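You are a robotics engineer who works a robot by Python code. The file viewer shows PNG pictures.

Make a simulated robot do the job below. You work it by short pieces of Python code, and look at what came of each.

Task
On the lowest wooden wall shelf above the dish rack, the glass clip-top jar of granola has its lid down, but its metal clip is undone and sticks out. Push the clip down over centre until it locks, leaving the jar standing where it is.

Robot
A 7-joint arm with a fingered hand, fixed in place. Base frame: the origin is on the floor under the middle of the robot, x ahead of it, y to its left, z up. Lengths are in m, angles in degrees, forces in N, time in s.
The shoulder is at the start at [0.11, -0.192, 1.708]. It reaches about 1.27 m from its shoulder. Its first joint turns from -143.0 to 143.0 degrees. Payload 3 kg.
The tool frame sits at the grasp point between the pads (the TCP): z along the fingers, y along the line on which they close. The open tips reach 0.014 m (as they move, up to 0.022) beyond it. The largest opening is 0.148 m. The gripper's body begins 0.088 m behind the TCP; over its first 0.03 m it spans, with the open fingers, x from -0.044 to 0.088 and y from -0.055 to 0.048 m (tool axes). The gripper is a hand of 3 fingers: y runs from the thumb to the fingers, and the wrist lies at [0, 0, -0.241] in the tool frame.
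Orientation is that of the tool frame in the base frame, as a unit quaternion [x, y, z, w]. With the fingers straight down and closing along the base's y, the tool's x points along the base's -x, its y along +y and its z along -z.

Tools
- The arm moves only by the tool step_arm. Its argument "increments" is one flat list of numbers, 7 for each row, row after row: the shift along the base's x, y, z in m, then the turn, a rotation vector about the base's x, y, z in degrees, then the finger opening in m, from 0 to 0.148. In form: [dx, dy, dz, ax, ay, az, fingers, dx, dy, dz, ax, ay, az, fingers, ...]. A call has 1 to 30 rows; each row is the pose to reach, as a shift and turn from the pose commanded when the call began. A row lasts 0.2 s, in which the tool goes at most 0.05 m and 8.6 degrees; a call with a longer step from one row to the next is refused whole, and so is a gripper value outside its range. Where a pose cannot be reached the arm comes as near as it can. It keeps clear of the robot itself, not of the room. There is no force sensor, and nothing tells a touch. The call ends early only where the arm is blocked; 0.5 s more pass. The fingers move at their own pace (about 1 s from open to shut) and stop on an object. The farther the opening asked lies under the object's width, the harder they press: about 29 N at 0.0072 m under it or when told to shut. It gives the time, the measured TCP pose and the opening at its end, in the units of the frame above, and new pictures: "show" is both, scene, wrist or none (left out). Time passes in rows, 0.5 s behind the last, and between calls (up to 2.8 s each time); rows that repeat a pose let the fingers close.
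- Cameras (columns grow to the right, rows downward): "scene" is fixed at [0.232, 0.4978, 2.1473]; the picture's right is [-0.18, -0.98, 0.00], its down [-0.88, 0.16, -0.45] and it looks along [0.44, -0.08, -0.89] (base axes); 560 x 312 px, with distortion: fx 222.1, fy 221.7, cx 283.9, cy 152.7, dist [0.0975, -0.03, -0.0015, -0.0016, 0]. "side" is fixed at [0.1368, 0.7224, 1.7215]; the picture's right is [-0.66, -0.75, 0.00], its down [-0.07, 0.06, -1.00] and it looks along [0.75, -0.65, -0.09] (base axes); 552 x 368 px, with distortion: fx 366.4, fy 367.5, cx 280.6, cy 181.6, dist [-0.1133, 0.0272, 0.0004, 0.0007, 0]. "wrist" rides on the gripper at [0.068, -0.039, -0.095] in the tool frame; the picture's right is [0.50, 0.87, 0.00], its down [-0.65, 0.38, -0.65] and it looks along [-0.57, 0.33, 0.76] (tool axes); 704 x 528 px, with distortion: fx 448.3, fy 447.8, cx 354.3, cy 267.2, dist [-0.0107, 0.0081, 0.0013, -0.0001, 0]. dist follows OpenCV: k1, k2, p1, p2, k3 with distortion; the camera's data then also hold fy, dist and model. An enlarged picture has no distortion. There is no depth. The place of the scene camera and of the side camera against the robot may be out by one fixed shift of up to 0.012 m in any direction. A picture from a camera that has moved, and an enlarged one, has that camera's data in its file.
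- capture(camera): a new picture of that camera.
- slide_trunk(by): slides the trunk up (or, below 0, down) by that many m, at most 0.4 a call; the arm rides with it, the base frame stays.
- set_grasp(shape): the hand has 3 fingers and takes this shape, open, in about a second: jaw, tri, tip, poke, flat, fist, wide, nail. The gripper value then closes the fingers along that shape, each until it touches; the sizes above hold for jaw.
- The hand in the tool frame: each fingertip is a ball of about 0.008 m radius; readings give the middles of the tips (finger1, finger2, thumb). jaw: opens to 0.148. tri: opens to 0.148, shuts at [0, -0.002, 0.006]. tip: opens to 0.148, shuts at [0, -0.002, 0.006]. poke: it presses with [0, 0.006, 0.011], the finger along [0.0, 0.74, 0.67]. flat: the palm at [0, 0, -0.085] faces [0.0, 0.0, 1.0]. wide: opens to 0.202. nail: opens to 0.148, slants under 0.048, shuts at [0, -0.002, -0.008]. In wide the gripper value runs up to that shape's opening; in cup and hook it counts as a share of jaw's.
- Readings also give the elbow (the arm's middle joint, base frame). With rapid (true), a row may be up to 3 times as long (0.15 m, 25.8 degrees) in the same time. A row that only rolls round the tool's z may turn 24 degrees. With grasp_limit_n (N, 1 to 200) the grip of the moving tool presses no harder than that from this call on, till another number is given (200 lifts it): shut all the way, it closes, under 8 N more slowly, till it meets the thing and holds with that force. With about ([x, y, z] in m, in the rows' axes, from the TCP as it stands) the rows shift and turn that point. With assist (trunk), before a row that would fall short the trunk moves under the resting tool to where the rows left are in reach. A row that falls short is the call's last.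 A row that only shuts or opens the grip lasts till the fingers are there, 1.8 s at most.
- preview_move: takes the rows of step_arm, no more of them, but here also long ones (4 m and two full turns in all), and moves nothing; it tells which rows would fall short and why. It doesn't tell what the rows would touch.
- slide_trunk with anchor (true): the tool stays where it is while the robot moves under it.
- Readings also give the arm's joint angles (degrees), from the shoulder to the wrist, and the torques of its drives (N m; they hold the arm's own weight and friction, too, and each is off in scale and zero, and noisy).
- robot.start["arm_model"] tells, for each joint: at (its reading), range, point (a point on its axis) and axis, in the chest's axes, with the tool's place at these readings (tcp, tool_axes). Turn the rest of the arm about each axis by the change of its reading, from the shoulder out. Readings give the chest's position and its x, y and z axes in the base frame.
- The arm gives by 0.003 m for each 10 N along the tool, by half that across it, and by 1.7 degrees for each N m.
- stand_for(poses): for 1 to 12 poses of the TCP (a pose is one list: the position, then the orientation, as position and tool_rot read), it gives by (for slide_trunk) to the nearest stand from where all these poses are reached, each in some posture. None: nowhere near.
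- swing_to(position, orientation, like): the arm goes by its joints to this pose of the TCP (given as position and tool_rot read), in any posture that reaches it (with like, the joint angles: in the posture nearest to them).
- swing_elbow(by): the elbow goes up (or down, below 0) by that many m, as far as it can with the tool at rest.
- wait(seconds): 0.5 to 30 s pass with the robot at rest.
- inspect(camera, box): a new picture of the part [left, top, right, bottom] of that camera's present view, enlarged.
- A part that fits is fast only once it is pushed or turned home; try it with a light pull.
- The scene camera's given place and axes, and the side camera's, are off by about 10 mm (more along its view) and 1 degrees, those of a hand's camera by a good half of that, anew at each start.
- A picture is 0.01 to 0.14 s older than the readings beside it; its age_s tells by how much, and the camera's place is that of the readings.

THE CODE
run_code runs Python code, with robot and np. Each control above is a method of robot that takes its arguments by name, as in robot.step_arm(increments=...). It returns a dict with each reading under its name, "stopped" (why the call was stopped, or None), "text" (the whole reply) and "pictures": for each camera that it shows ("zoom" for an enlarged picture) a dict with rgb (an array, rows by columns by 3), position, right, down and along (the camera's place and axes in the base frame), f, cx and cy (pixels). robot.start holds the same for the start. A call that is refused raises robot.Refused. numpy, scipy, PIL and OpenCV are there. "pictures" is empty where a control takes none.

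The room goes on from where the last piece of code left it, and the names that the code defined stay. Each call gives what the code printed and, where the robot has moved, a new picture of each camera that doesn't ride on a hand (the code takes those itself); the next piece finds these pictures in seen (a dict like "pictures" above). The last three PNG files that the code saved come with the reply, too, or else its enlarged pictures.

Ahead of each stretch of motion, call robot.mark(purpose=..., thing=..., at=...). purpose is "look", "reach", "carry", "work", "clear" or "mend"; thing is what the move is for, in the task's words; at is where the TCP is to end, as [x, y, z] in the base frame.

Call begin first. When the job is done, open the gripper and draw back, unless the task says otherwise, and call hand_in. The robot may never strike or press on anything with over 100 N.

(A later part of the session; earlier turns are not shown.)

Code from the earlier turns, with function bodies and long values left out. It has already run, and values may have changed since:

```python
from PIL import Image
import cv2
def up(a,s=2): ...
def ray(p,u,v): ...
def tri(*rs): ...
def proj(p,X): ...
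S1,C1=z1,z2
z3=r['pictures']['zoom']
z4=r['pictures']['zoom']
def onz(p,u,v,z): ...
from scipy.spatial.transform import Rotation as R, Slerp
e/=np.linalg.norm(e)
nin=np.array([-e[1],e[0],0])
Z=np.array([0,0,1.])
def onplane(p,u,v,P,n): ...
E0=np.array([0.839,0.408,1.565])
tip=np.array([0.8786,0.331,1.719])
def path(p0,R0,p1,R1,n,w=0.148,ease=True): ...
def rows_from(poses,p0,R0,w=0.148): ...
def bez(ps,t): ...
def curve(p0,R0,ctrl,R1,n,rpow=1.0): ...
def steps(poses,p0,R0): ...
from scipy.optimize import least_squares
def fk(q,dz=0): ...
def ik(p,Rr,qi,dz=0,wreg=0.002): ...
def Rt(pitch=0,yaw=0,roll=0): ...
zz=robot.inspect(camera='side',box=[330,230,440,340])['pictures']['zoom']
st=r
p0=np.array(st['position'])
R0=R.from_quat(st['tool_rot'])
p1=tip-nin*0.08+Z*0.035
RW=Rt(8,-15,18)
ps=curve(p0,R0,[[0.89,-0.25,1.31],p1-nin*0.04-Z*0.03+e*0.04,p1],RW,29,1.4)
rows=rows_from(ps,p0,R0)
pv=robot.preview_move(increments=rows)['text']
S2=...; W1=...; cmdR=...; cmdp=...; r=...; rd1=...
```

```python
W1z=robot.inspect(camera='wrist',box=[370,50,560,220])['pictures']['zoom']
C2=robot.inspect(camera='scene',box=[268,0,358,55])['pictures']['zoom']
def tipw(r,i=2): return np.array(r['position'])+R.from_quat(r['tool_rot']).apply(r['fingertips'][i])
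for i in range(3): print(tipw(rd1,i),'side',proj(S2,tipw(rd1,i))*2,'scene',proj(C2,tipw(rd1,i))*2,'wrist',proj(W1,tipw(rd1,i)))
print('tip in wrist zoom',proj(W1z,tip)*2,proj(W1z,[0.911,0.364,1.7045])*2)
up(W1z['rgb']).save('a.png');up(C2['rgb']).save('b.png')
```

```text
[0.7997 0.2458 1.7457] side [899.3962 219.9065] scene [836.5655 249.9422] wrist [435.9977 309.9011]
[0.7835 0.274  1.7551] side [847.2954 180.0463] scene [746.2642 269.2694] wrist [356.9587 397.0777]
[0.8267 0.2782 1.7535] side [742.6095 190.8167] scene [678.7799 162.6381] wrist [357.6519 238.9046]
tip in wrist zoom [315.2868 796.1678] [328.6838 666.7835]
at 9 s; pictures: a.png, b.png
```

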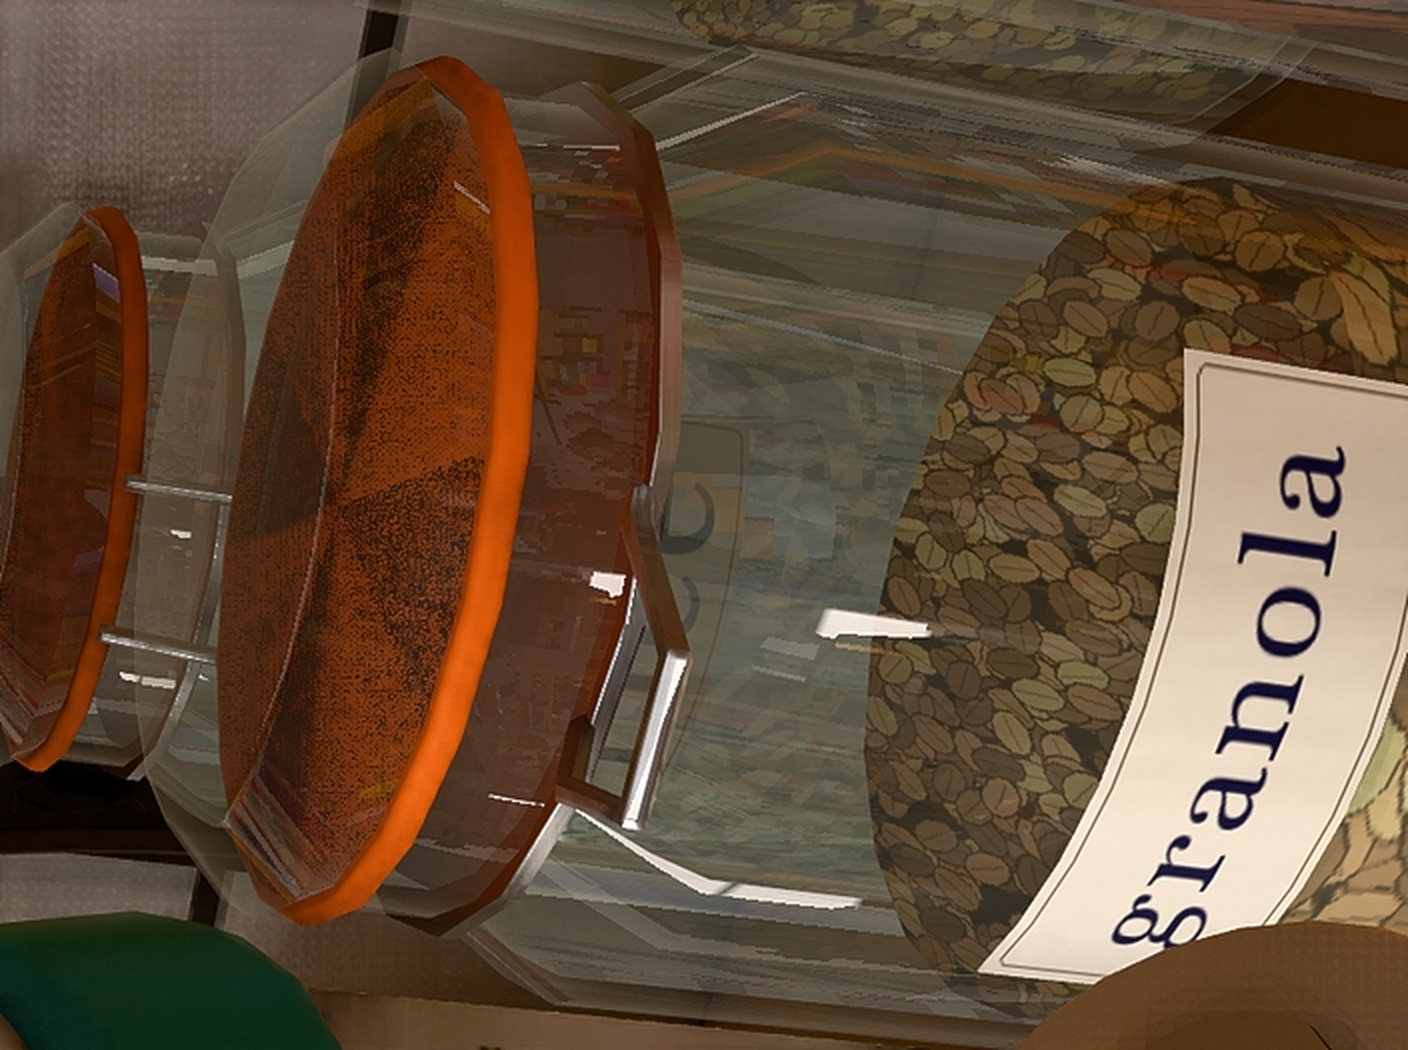

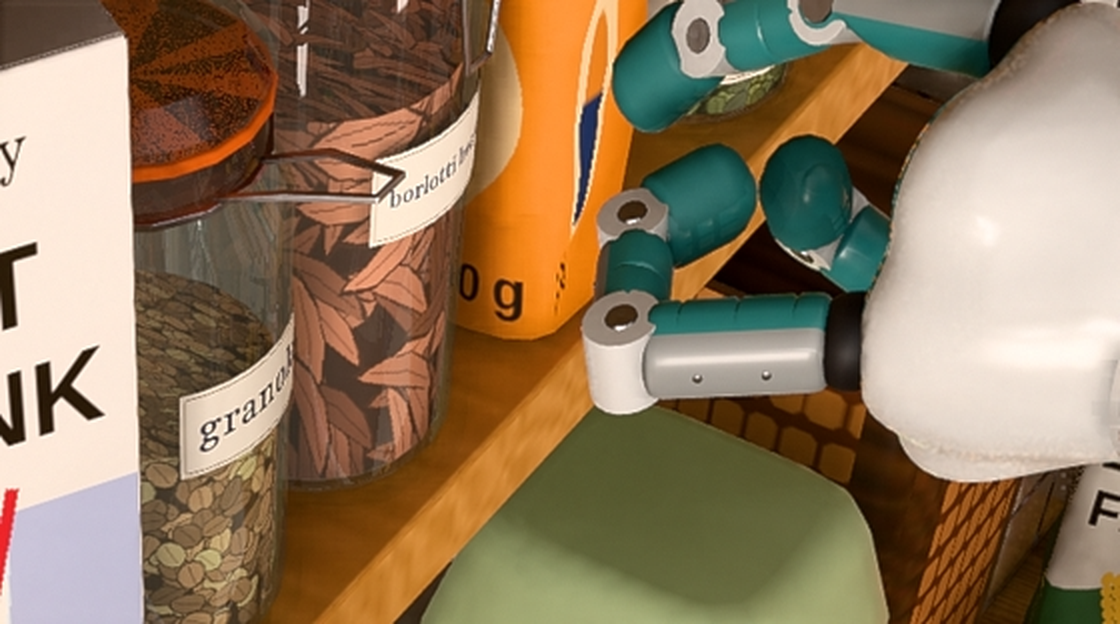

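```python
S3=robot.inspect(camera='side',box=[170,105,262,166])['pictures']['zoom']
W1f=robot.inspect(camera='wrist',box=[300,180,580,440])['pictures']['zoom']
def grid(p,s=2,step=50):
    im=np.array(up(p['rgb'],s)).copy()
    for x in range(0,im.shape[1],step*2):
        for y in range(0,im.shape[0],step*2):
            cv2.drawMarker(im,(x,y),(255,255,0),cv2.MARKER_CROSS,6,1)
    return im
def circ(im,pts):
    for (u,v,rad) in pts: cv2.circle(im,(int(round(u)),int(round(v))),int(rad),(255,0,255),1,cv2.LINE_AA)
    return im
def conv(pa,pb,u,v,sa=2,sb=2):
    o,d=ray(pa,u/sa,v/sa);return proj(pb,o+d)*sb
a=conv(S2,S3,739,127)
Image.fromarray(circ(grid(S3),[(a[0],a[1],33*S3['f']/S2['f'])])).save('a.png');print(a)
Image.fromarray(circ(grid(C2),[(649,95,36),(718,182,37),(803,177,40)])).save('b.png')
pts=[]
for u,v,rad in [(378,235,32),(466,305,42),(384,385,39)]:
    a=conv(W1,W1f,u,v,1,2);pts.append((a[0],a[1],rad*2*W1f['f']/W1['f']))
print(pts)
Image.fromarray(circ(grid(W1f),pts)).save('c.png')
```

```text
[688.2289 247.8733]
[(np.float64(453.07177317322635), np.float64(223.33240885097166), 128.74236002676778), (np.float64(807.3760954140877), np.float64(505.29168307132693), 168.97434753513272), (np.float64(477.26047342444963), np.float64(827.427139839531), 156.90475128262324)]
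at 9 s; pictures: a.png, b.png, c.png
```

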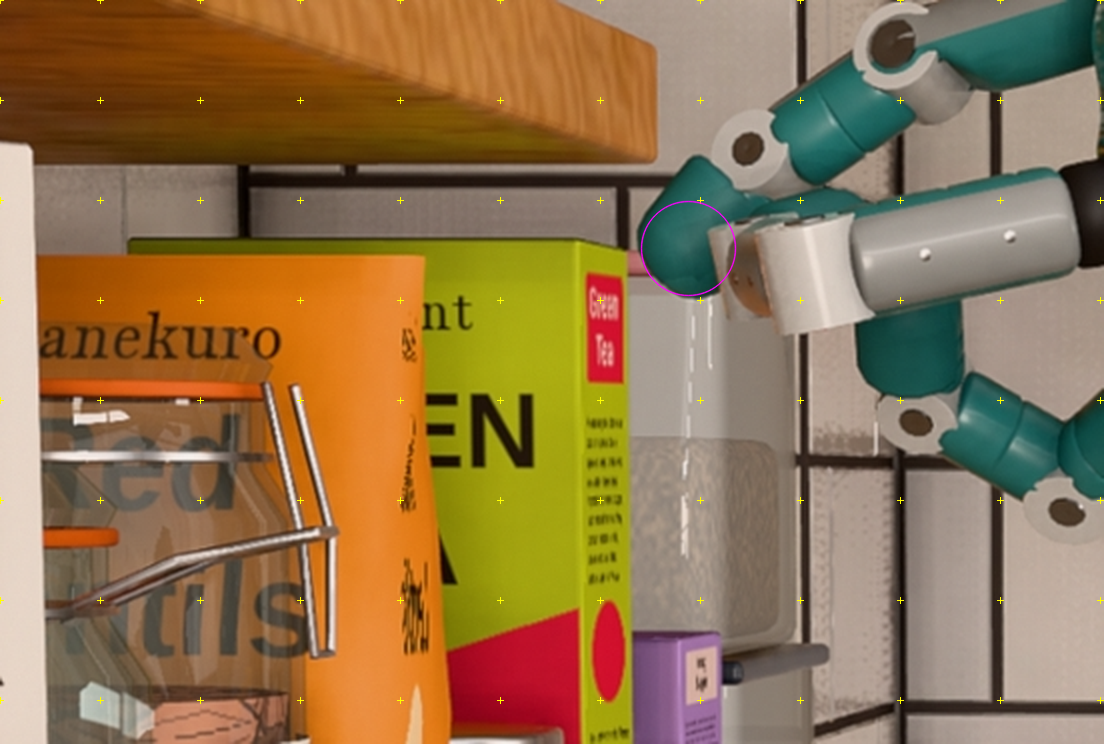

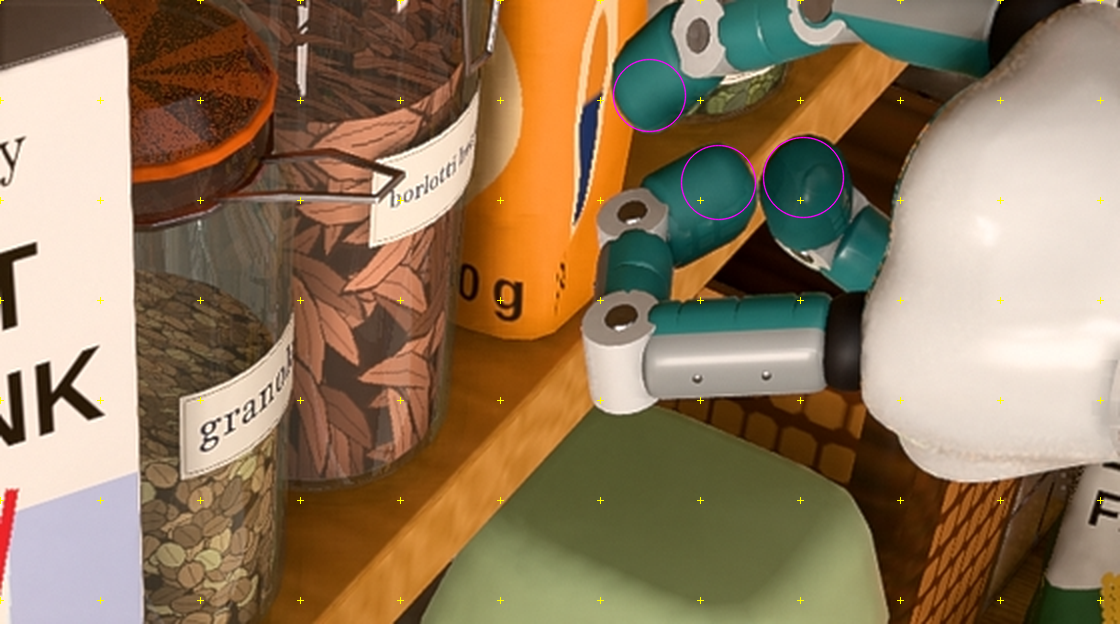

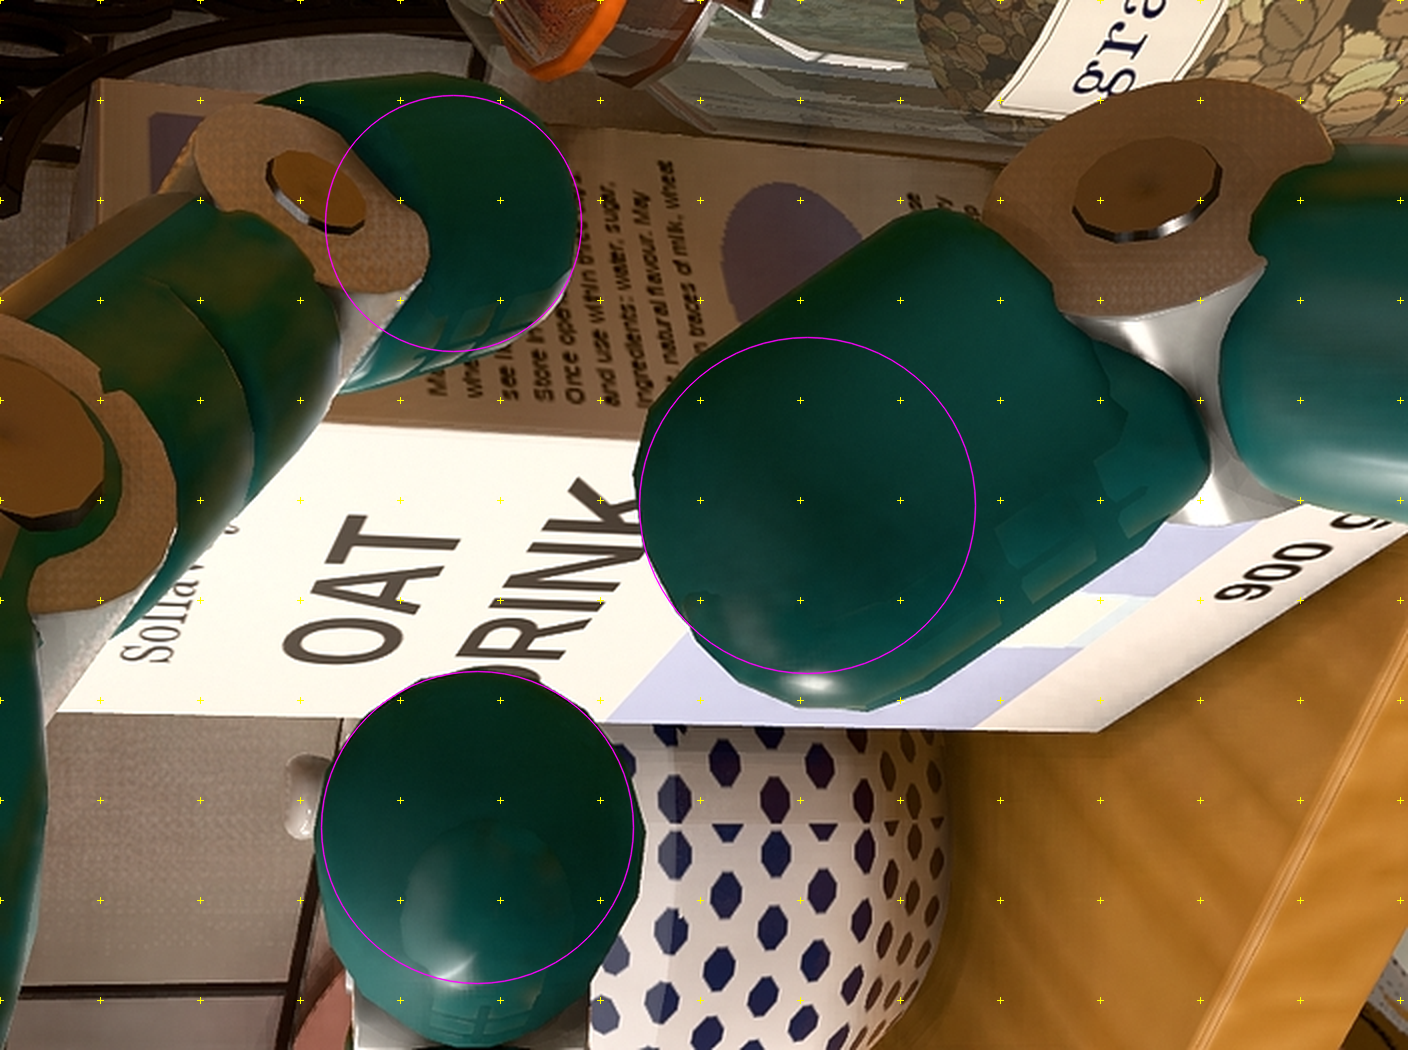

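```python
def camfix(p,kind,x,Rtool=None):
    o={'side':0,'scene':6,'wrist':12}[kind];dt=x[o:o+3];dr=x[o+3:o+6]
    B=np.c_[p['right'],p['down'],p['along']]
    q=dict(p);q['position']=np.array(p['position'])+B@dt
    B2=B@R.from_rotvec(dr).as_matrix();q['right'],q['down'],q['along']=B2.T
    return q
rd0=st
obs={ # name: list of (pic,kind,u,v,scale,sigma_m)
'tipL':[(S1,'side',700,315),(C1,'scene',597,247),(W1z,'wrist',632,822)],
'tipR':[(S1,'side',718,312),(C1,'scene',624,215),(W1z,'wrist',680,658)],
'bendL':[(S1,'side',497,352),(W1z,'wrist',565,793)],
'bendR':[(S1,'side',545,358),(C1,'scene',530,189),(W1z,'wrist',632,520)],
'pivL':[(S1,'side',335,428),(C1,'scene',405,247),(W1z,'wrist',585,722)],
'pivR':[(C1,'scene',455,198),(W1z,'wrist',642,492)],
'oatbl':[(z3,'side',363,624),(z4,'scene',326,449),(W1f,'wrist',1099,731)],
'band1':[(z3,'side',357,370),(z4,'scene',300,293),(W1f,'wrist',606,722)],
'band2':[(z3,'side',364,555),(z4,'scene',322,410),(W1f,'wrist',972,727)],
'label':[(C1,'scene',350,492),(W1z,'wrist',980,971)],
'oatbr':[(z3,'side',563,582),(z4,'scene',490,395)],
'oattr':[(z3,'side',551,124),(z4,'scene',478,18)],
}
known=[(tipw(rd1,2),S3,'side',687,247),(tipw(rd1,2),C2,'scene',650,94),(tipw(rd1,1),C2,'scene',718,182),(tipw(rd1,0),C2,'scene',803,177),
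(tipw(rd1,2),W1f,'wrist',450,218),(tipw(rd1,0),W1f,'wrist',815,515),(tipw(rd1,1),W1f,'wrist',478,832),(tipw(rd0,2),zz,'side',495,578),(tipw(rd0,1),zz,'side',457,513)]
def solve(obs,known):
    names=list(obs)
    X0=np.concatenate([tri(*[ray(p,u/2,v/2) for p,k,u,v in obs[n]])[0] for n in names])
    def res1(X,p,k,u,v,x,s):
        q=camfix(p,k,x);d=(X-q['position'])@q['along']
        return (proj(q,X)-np.array([u,v])/2)*d/q['f']/s
    sig=np.r_[[.01,.01,.015],[.017]*3,[.01,.01,.015],[.017]*3,[.005,.005,.007],[.01]*3]
    def f(x):
        out=[x[:18]/sig]
        for i,n in enumerate(names):
            for p,k,u,v in obs[n]: out.append(res1(x[18+3*i:21+3*i],p,k,u,v,x,0.0007))
        for X,p,k,u,v in known: out.append(res1(X,p,k,u,v,x,0.0012))
        return np.concatenate(out)
    s=least_squares(f,np.r_[np.zeros(18),X0],loss='soft_l1',x_scale=0.01)
    return s.x[:18],{n:s.x[18+3*i:21+3*i] for i,n in enumerate(names)},s.fun
cx_,P,fun=solve(obs,known)
print(cx_.reshape(6,3));print(np.round(fun[18:],1))
B=np.c_[e,nin,Z]
for n in P: print(n,P[n],B.T@(P[n]-tip))
print('thumb',B.T@(tipw(rd1)-tip))
```

```text
[[ 0.0014  0.0145 -0.006 ]
 [-0.0025  0.0014 -0.0031]
 [ 0.0061  0.0087  0.0044]
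 [-0.0063 -0.0011  0.0072]
 [-0.0055  0.0013 -0.0007]
 [ 0.0007 -0.0046  0.0084]]
[-0.4 -0.5  0.2  0.1  0.4  0.  -0.1  0.1  0.3  0.3 -0.5 -0.2  0.1  0.2
 -0.2 -0.  -0.4 -0.3  0.3 -0.1  0.5  0.2  1.4 -0.2 -3.5  0.1  0.1 -0.3
 -0.  -0.2  0.2  0.1 -0.   0.3  0.3 -0.  -0.4 -0.   0.   0.  -0.  -0.
  0.   0.   0.  -0.  -0.2 -0.2  0.2  0.1  0.1  0.2 -0.2 -0.1  0.2  0.1
 -0.2 -0.1 -0.2 -0.1  0.2  0.1 -0.   1.  -0.3 -1.3 -0.3  2.2  1.1 -0.4
  0.4  0.2 -0.5 -0.8 -0.4  1.  -1.6  2.3  1.5 -1.9]
tipL [0.8761 0.3291 1.7013] [-0.0004 -0.0031 -0.0177]
tipR [0.8853 0.3212 1.7012] [ 0.0116 -0.0023 -0.0178]
bendL [0.8913 0.3514 1.6957] [-0.0052  0.0234 -0.0233]
bendR [0.9076 0.3365 1.695 ] [ 0.0169  0.0242 -0.024 ]
pivL [0.9081 0.3663 1.6855] [-0.0037  0.0459 -0.0335]
pivR [0.921  0.3503 1.6864] [ 0.0168  0.0435 -0.0326]
oatbl [0.8173 0.5042 1.5443] [-0.1651  0.0808 -0.1747]
band1 [0.8173 0.5026 1.6556] [-0.1639  0.0797 -0.0634]
band2 [0.8174 0.5026 1.5749] [-0.1638  0.0797 -0.1441]
label [0.8938 0.3793 1.6392] [-0.023   0.0451 -0.0798]
oatbr [0.8419 0.4003 1.5446] [-0.0747  0.0237 -0.1744]
oattr [0.8462 0.3987 1.7677] [-0.0706  0.0256  0.0487]
thumb [-0.0001 -0.074   0.0345]
at 9 s; pictures: none, as the robot has not moved
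```

```python
Wf=camfix(W1z,'wrist',cx_);Cf=camfix(C1,'scene',cx_);Sf=camfix(S1,'side',cx_)
PIV=(P['pivL']+P['pivR'])/2;TIP=(P['tipL']+P['tipR'])/2
d=PIV-TIP;print(PIV,TIP,np.linalg.norm(d),np.degrees(np.arctan2(d[1],d[0])),np.degrees(np.arctan2(-d[2],np.hypot(*d[:2]))))
def fitc(pts):
    pts=np.array(pts)[:,:2];s=least_squares(lambda c:np.linalg.norm(pts-c[:2],axis=1)-c[2],[.94,.385,.04]);return s.x,np.round(s.fun,4)
zr=onplane(Sf,400/2,310/2,PIV,e)[2];print('ring top z',zr)
pts=[onz(Wf,u/2,v/2,zr) for u,v in [(430,62),(478,130),(497,250),(490,430),(470,560),(425,720),(375,830),(300,900),(228,820),(220,660),(235,470),(290,260),(350,130)]]
print('ring',fitc(pts))
zl=P['label'][2]
pts=[onz(Wf,u/2,v/2,zl) for u,v in [(1184,349),(1183,470),(1160,610),(1120,740),(1060,865),(980,971)]]+[onz(Cf,u/2,v/2,zl) for u,v in [(350,492),(400,472),(445,447),(480,415)]]
print('label',fitc(pts))
for q in pts: print(B.T@(q-PIV))
c,_=fitc([onz(Wf,u/2,v/2,zr) for u,v in [(430,62),(478,130),(497,250),(490,430),(470,560),(425,720),(375,830),(300,900),(228,820),(220,660),(235,470),(290,260),(350,130)]])
print('centre rel pivot',B.T@(np.r_[c[:2],zr]-PIV))
```

```text
[0.9145 0.3583 1.6859] [0.8807 0.3251 1.7012] 0.049803346693437056 44.478138053155924 17.884632826044296
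ring top z 1.7013834818317422
ring (array([0.9402, 0.3836, 0.0391]), array([ 0.0009,  0.0003,  0.0001, -0.0002, -0.0001, -0.0004, -0.0003,
       -0.0001,  0.0014, -0.0006,  0.0002, -0.0009, -0.0004]))
label (array([0.9414, 0.3854, 0.0478]), array([-0.0003, -0.    ,  0.0001,  0.0002,  0.0003,  0.0004,  0.0001,
       -0.001 , -0.0004,  0.0007]))
[ 0.0286 -0.     -0.0468]
[ 0.0192 -0.0058 -0.0468]
[ 0.0076 -0.0092 -0.0468]
[-0.004  -0.0097 -0.0468]
[-0.0165 -0.007  -0.0468]
[-0.0295  0.0002 -0.0468]
[-0.0294  0.0005 -0.0468]
[-0.0175 -0.0052 -0.0468]
[-0.0047 -0.009  -0.0468]
[ 0.009  -0.0096 -0.0468]
centre rel pivot [0.0006 0.036  0.0154]
at 9 s; pictures: none, as the robot has not moved
```

```python
C2f=camfix(C2,'scene',cx_);S3f=camfix(S3,'side',cx_)
th=tipw(rd1)
for n,a,b in [('distal knuckle top',(755,218),(630,210)),('mid knuckle top',(800,220),(620,316)),('screw',(925,255),(698,378))]:
    X,er=tri(ray(S3f,a[0]/2,a[1]/2),ray(C2f,b[0]/2,b[1]/2));print(n,B.T@(X-th),er)
print('oat corner rel pivot',B.T@(P['oatbr']-PIV),B.T@(P['oattr']-PIV))
az=np.radians(45.0);nj=np.array([np.cos(az),np.sin(az),0]);ej=np.array([nj[1],-nj[0],0])
BALL=np.array([0,0.0012,0.006])
def ballpos(ang,s,off):
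    a=np.radians(ang);return PIV+s*(-nj*np.cos(a)+Z*np.sin(a))+off*(nj*np.sin(a)+Z*np.cos(a))
for ang in (18,0,-30,-60,-76): print(ang,B.T@(ballpos(ang,0.043,0.009)-PIV))
```

```text
distal knuckle top [-0.0467 -0.0215  0.0037] [0.0003, 0.0003]
mid knuckle top [-0.076  -0.0355  0.0012] [0.0004, 0.0004]
screw [-0.077  -0.0569 -0.0047] [0.0002, 0.0002]
oat corner rel pivot [-0.0812 -0.0209 -0.1414] [-0.0771 -0.019   0.0817]
18 [-0.0004 -0.0381  0.0218]
0 [-0.0004 -0.043   0.009 ]
-30 [-0.0004 -0.0417 -0.0137]
-60 [-0.0003 -0.0293 -0.0327]
-76 [-0.0002 -0.0191 -0.0395]
at 9 s; pictures: none, as the robot has not moved
```

```python
def tcp_for(ball,Rr=None): return ball-(Rr or RW).apply(BALL)
def go(balls,purpose,show='wrist',thing='metal clip of the granola jar'):
    global cmdp,cmdR
    poses=[(tcp_for(b),RW) for b in balls]
    rows=rows_from(poses,cmdp,cmdR)
    pv=robot.preview_move(increments=rows)['text']
    if not pv.startswith('every'): print(pv);return None
    robot.mark(purpose=purpose,thing=thing,at=[float(x) for x in poses[-1][0]])
    r=robot.step_arm(increments=rows,show=show);cmdp,cmdR=poses[-1]
    print(r['stopped'],r['position'],r['fingertips'][2],r['joint angles'],r['joint torques'])
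    print('ball rel pivot',B.T@(tipw(r)-PIV),'wanted',B.T@(balls[-1]-PIV))
    return r
def look():
    global Sx,Cx,Wx
    Sx=robot.inspect(camera='side',box=[160,135,235,185])['pictures']['zoom']
    Cx=robot.inspect(camera='scene',box=[268,0,340,55])['pictures']['zoom']
    Wx=robot.capture(camera='wrist')['pictures']['wrist']
    up(Sx['rgb']).save('a.png');up(Cx['rgb']).save('b.png');Image.fromarray(Wx['rgb']).save('c.png')
b0=cmdp+RW.apply(BALL);b1=ballpos(18,0.042,0.016)
ctrl=b1+Z*0.015-nj*0.012
balls=[bez([b0,ctrl,b1],0.5*t+0.5*(3*t*t-2*t**3)) for t in np.linspace(0,1,8)[1:]]
r=go(balls,'reach');rd2=r;look()
```

```text
None [0.8844, 0.332, 1.7183] [0.0, 0.0009, 0.0058] [-62.9, 24.4, 25.2, 19.6, 19.2, -24.1, -157.1] [-0.62, 21.49, 3.49, 4.37, -0.04, 0.79, -0.14]
ball rel pivot [-0.0019 -0.0344  0.0307] wanted [-0.0003 -0.035   0.0282]
at 10 s; pictures: scene, side, a.png, b.png, c.png
```

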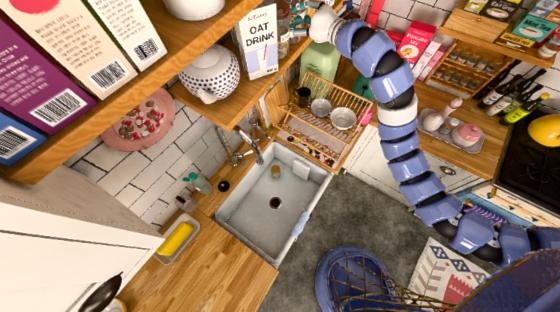

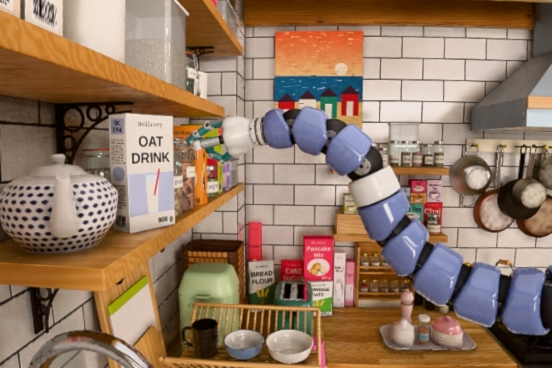

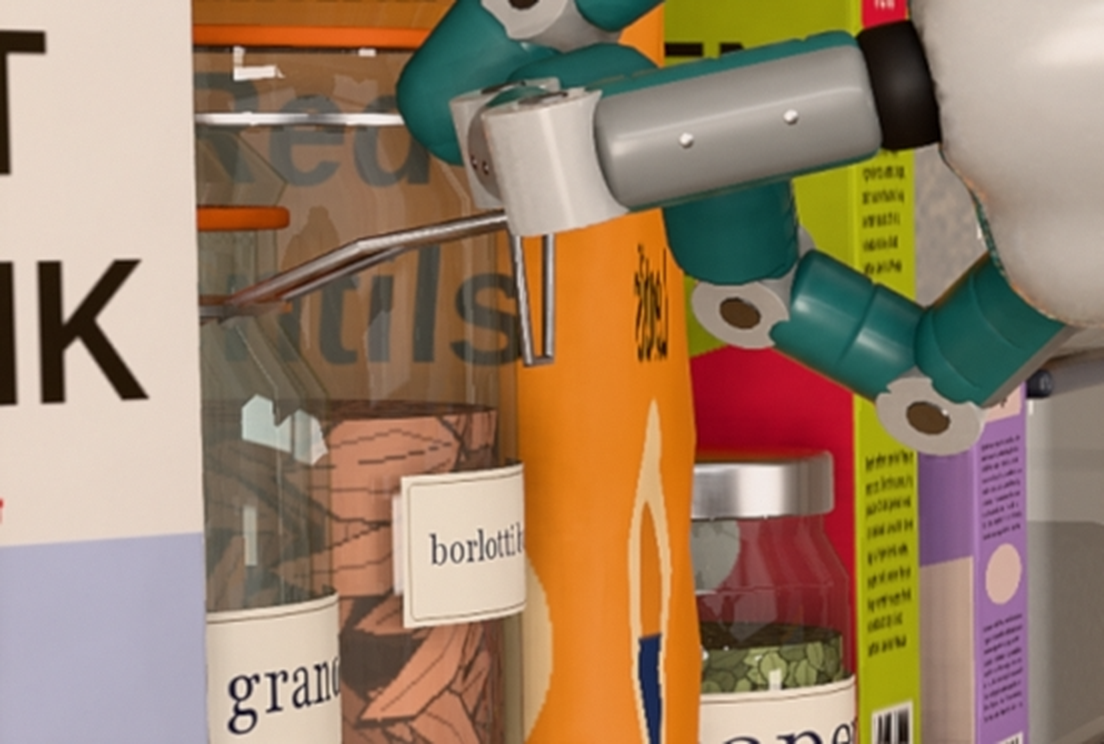

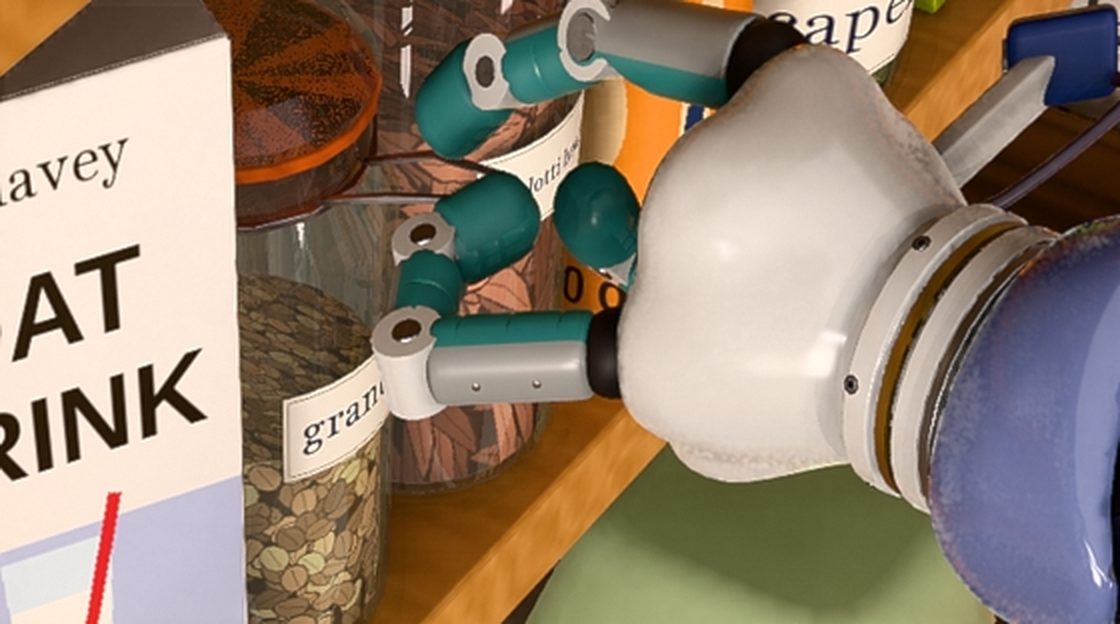

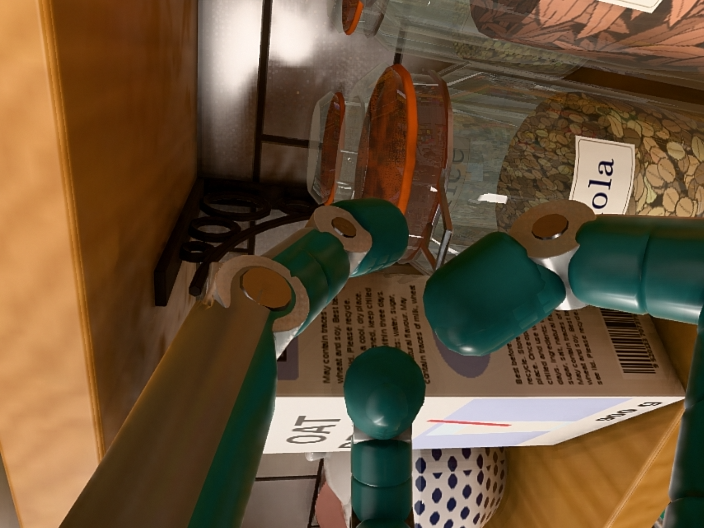

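```python
Wz=robot.inspect(camera='wrist',box=[330,160,500,300])['pictures']['zoom']
def overlay(p,kind,r,s=2,extra=[]):
    q=camfix(p,kind,cx_);im=np.array(up(p['rgb'],s)).copy()
    for n in ('pivL','bendL','tipL','tipR','bendR','pivR'):
        u,v=proj(q,P[n])*s;cv2.drawMarker(im,(int(u),int(v)),(0,255,255),cv2.MARKER_CROSS,14,1)
    X=tipw(r);u,v=proj(q,X)*s;dd=(X-q['position'])@q['along']
    cv2.circle(im,(int(u),int(v)),int(0.009*q['f']*s/dd),(255,0,255),1,cv2.LINE_AA)
    for X in extra:
        u,v=proj(q,X)*s;cv2.drawMarker(im,(int(u),int(v)),(255,255,0),cv2.MARKER_TILTED_CROSS,12,1)
    return Image.fromarray(im)
overlay(Sx,'side',r).save('a.png');overlay(Cx,'scene',r).save('b.png');overlay(Wz,'wrist',r).save('c.png')
```

```text
at 10 s; pictures: a.png, b.png, c.png
```

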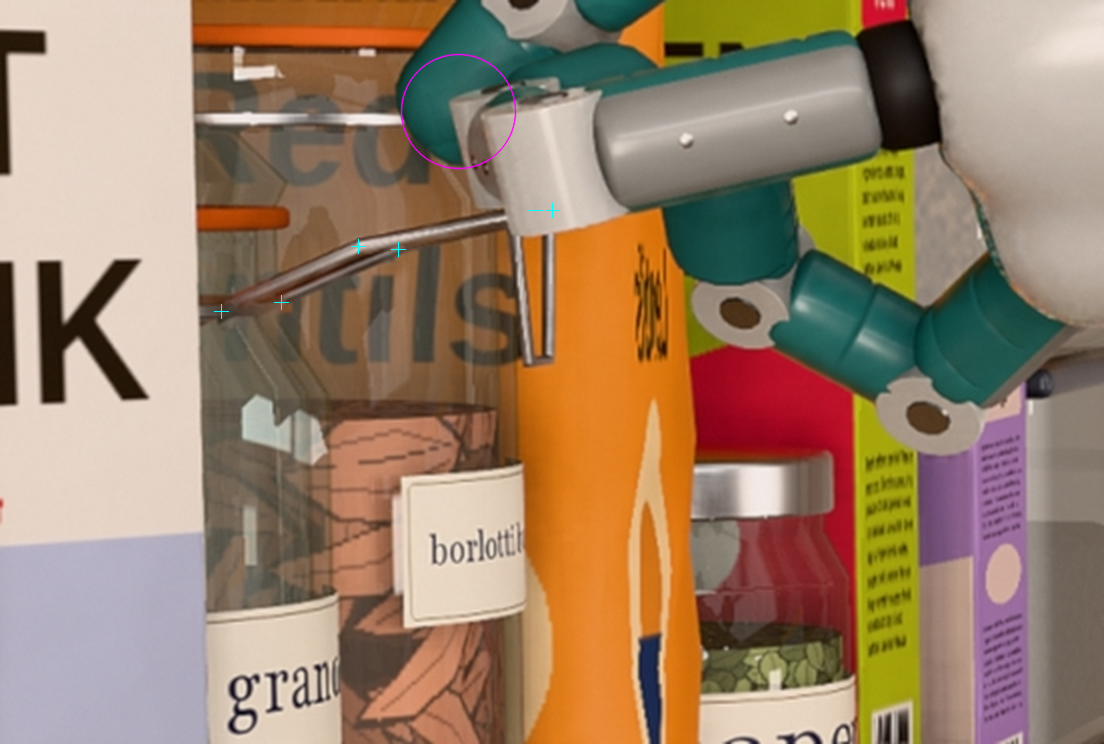

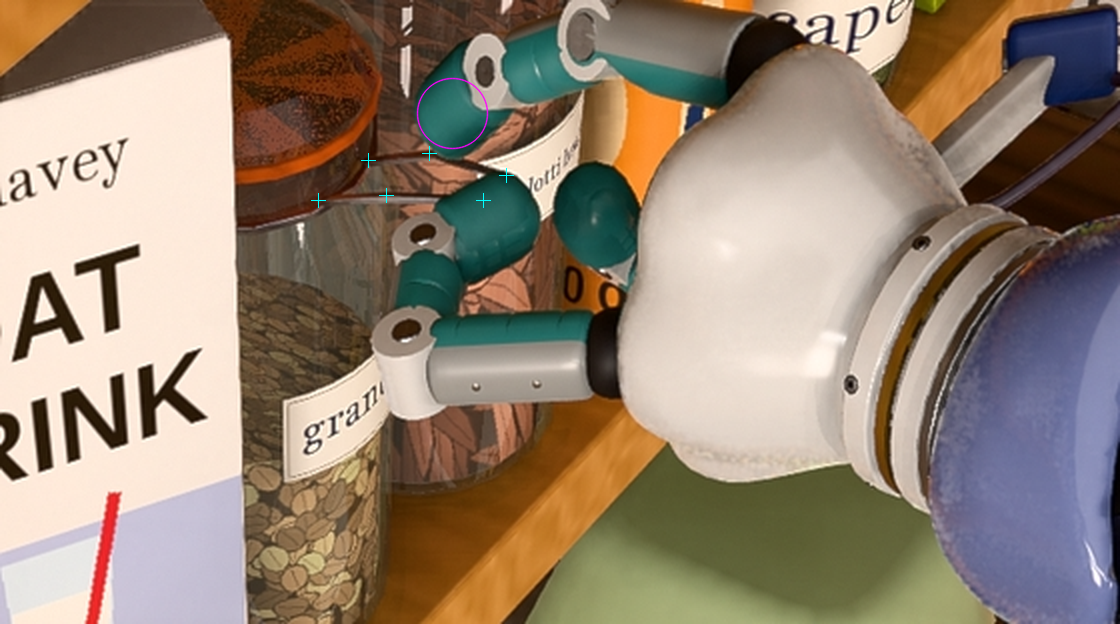

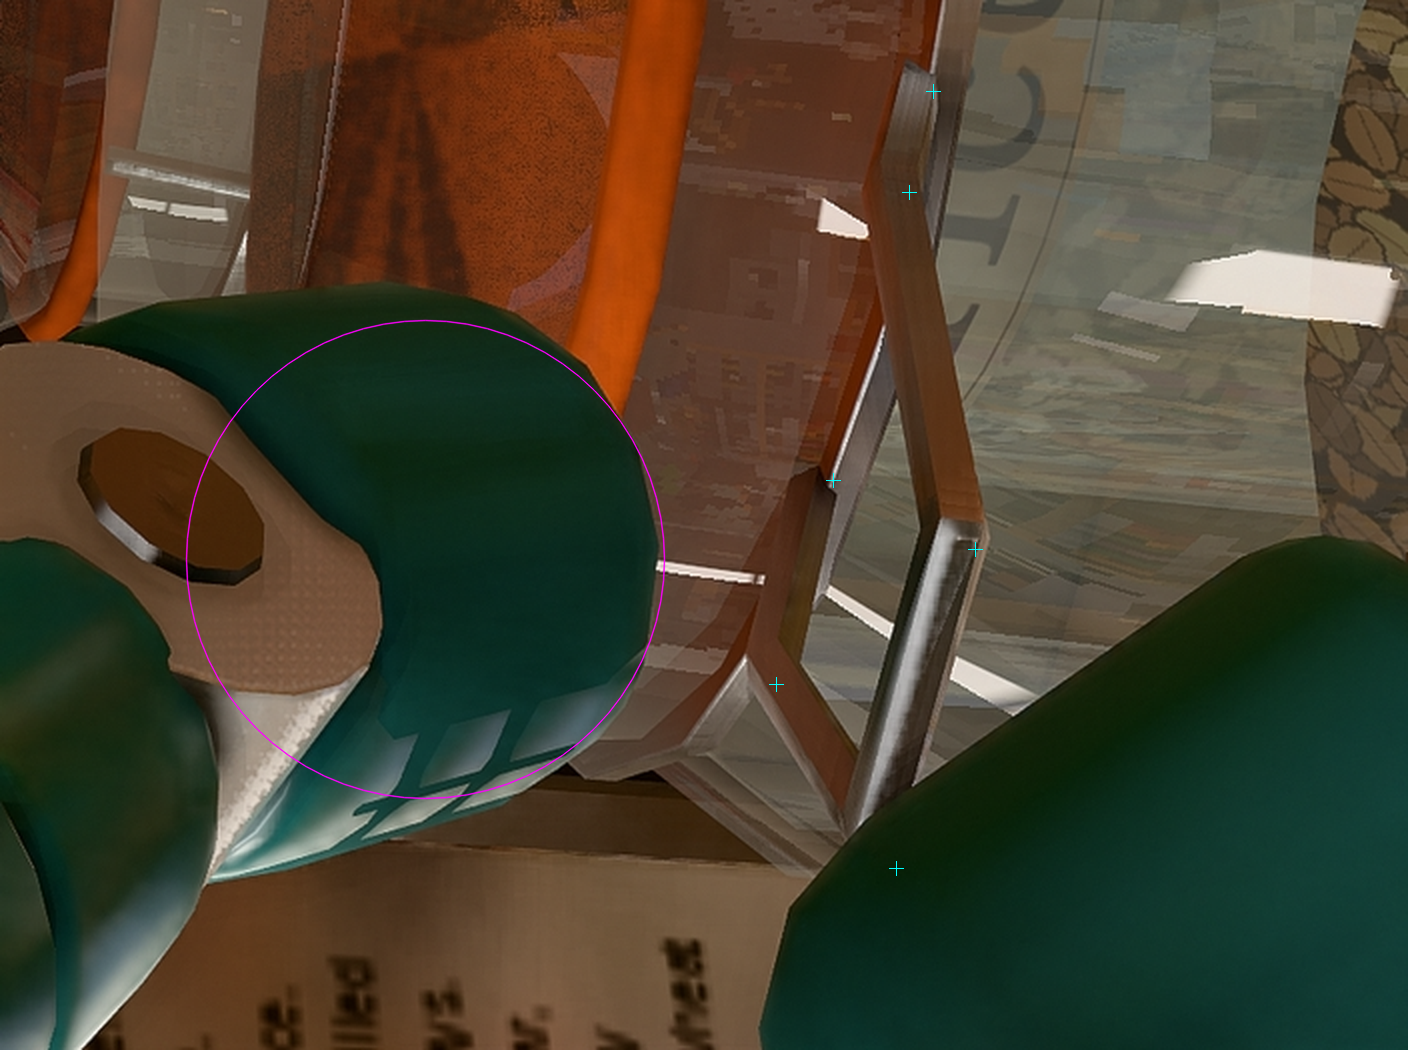

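```python
LAT=ej*0.0025
Sref,Cref=Sx,Cx
balls=[ballpos(18,0.041,0.011)+LAT]+[ballpos(a,np.interp(a,[-76,18],[0.044,0.041]),0.009)+LAT for a in (12,5,-3,-11,-19,-27,-34,-40)]
r=go(balls,'work');look()
Wz=robot.inspect(camera='wrist',box=[280,60,600,330])['pictures']['zoom']
overlay(Sx,'side',r).save('a.png');overlay(Cx,'scene',r).save('b.png');overlay(Wz,'wrist',r).save('c.png')
```

```text
None [0.8848, 0.3287, 1.668] [0.0, 0.0009, 0.0058] [-62.6, 21.8, 27.3, 20.5, 23.0, -23.0, -152.1] [-0.22, 21.17, 4.63, 2.57, -0.19, 0.74, -0.08]
ball rel pivot [ 0.0007 -0.0365 -0.0196] wanted [ 0.0021 -0.0386 -0.0206]
at 13 s; pictures: scene, side, a.png, b.png, c.png
```

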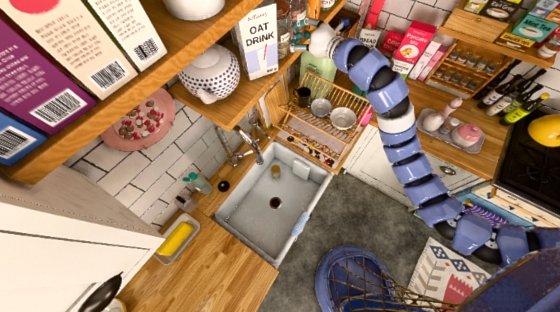

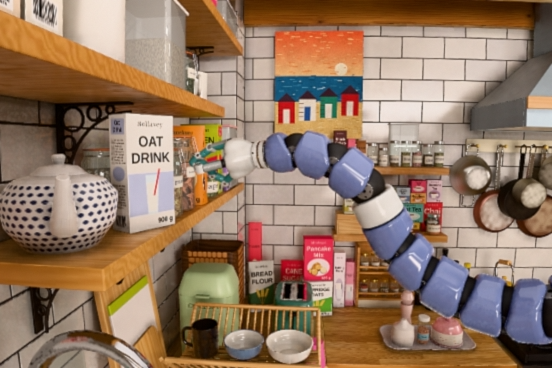

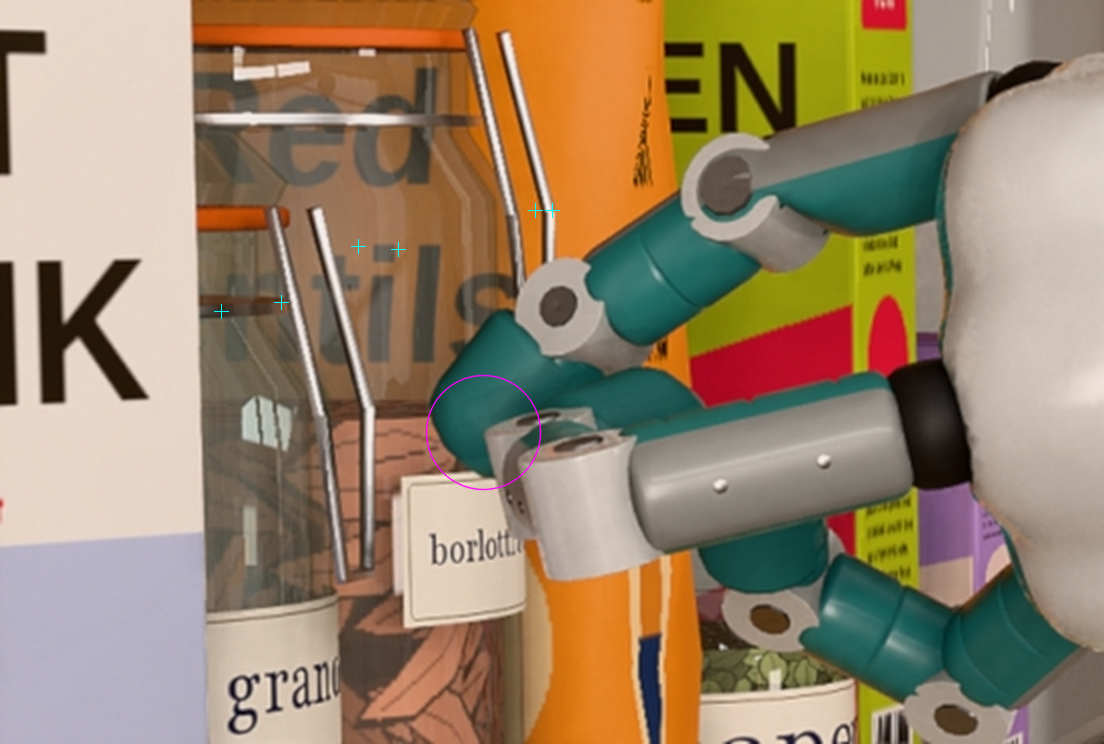

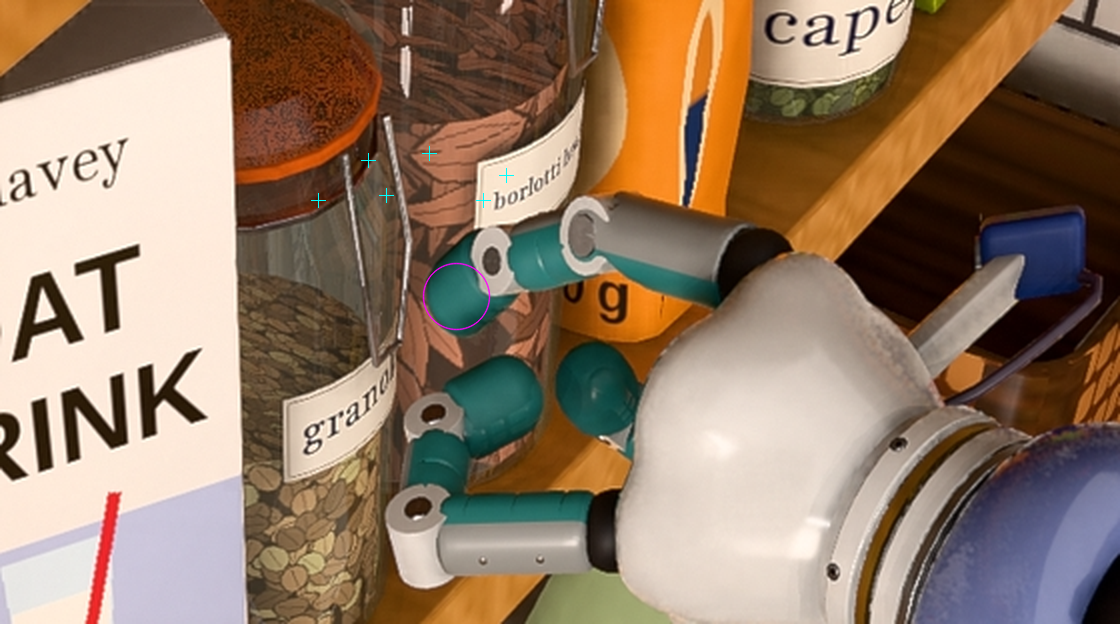

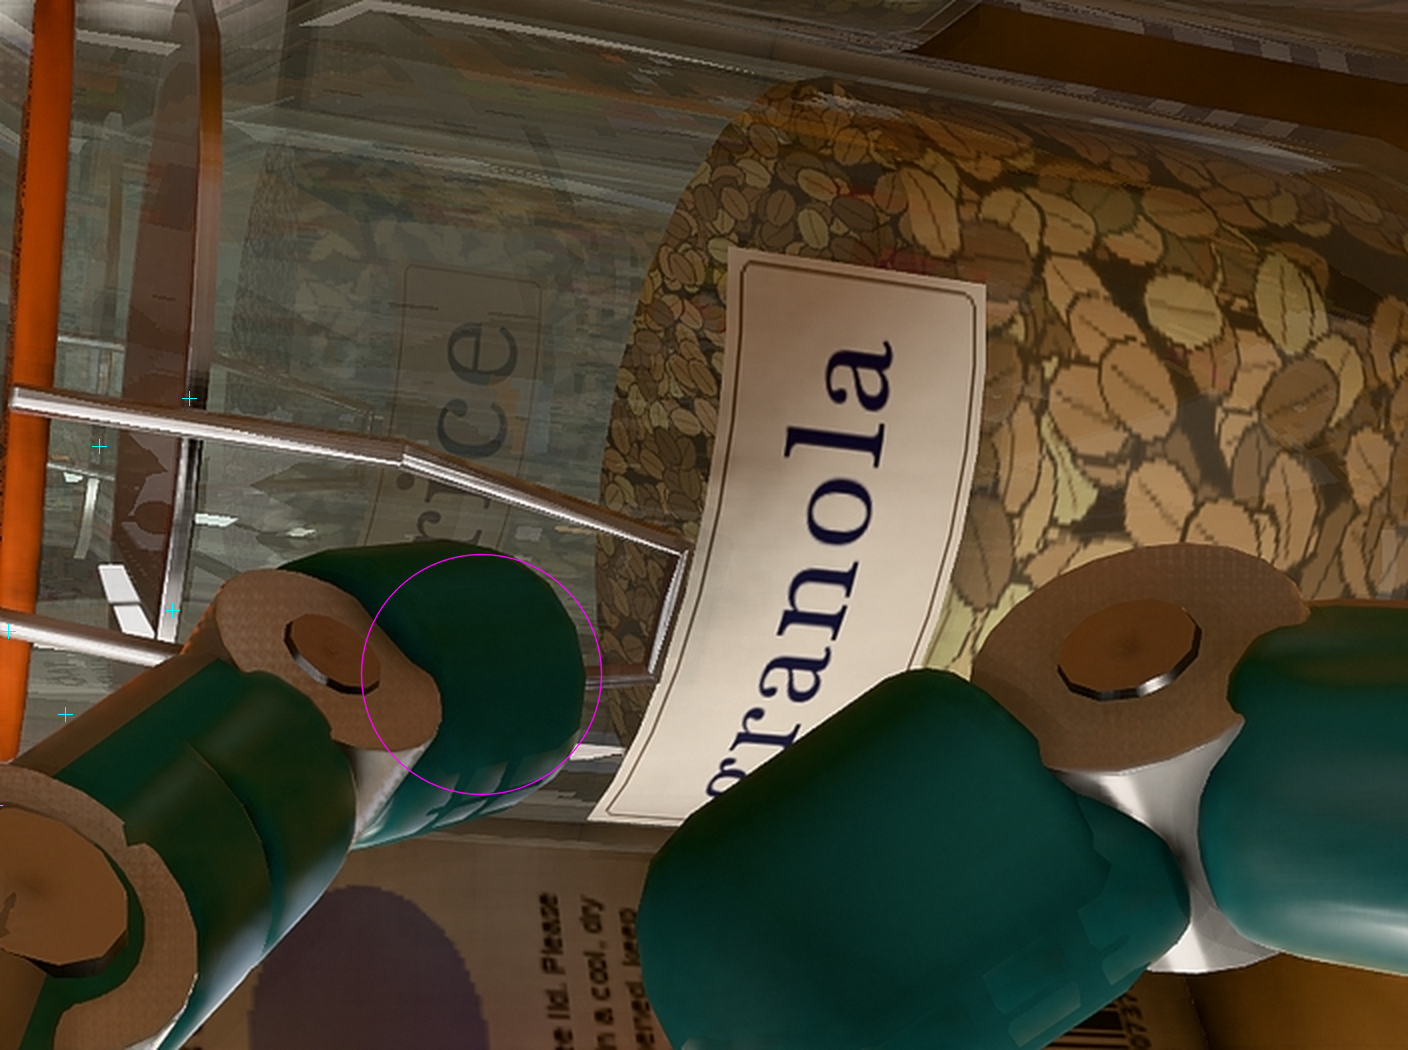

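```python
b0=cmdp+RW.apply(BALL);b1=b0-nj*0.15+Z*0.005
balls=[b0+(b1-b0)*(0.4*t+0.6*(3*t*t-2*t**3)) for t in np.linspace(0,1,8)[1:]]
r=go(balls,'clear')
Se=robot.inspect(camera='side',box=[160,130,215,175])['pictures']['zoom']
Ce=robot.inspect(camera='scene',box=[265,0,325,45])['pictures']['zoom']
We=robot.inspect(camera='wrist',box=[290,10,600,230])['pictures']['zoom']
Image.fromarray(np.vstack([np.hstack([S1['rgb'],Se['rgb']]),np.hstack([C1['rgb'][:,:552],Ce['rgb'][:,:552]])])).save('a.png')
up(We['rgb']).save('b.png')
z3e=robot.inspect(camera='side',box=[90,90,260,260])['pictures']['zoom'];z4e=robot.inspect(camera='scene',box=[210,0,370,110])['pictures']['zoom']
df=lambda a,b:np.clip(np.abs(a['rgb'].astype(int)-b['rgb'])*3,0,255).astype(np.uint8)
Image.fromarray(np.vstack([np.hstack([z3e['rgb'],df(z3,z3e)]),np.hstack([z4e['rgb'][:,:552],df(z4,z4e)[:,:552]])])).save('c.png')
```

```text
None [0.7778, 0.2221, 1.6731] [0.0, 0.0009, 0.0058] [-39.9, 18.4, 27.0, 31.7, 38.0, -30.5, -131.7] [0.08, 18.76, 3.36, 0.39, -0.89, 0.83, -0.18]
ball rel pivot [-0.0011 -0.1875 -0.0145] wanted [ 0.0006 -0.1886 -0.0156]
at 15 s; pictures: scene, side, a.png, b.png, c.png
```

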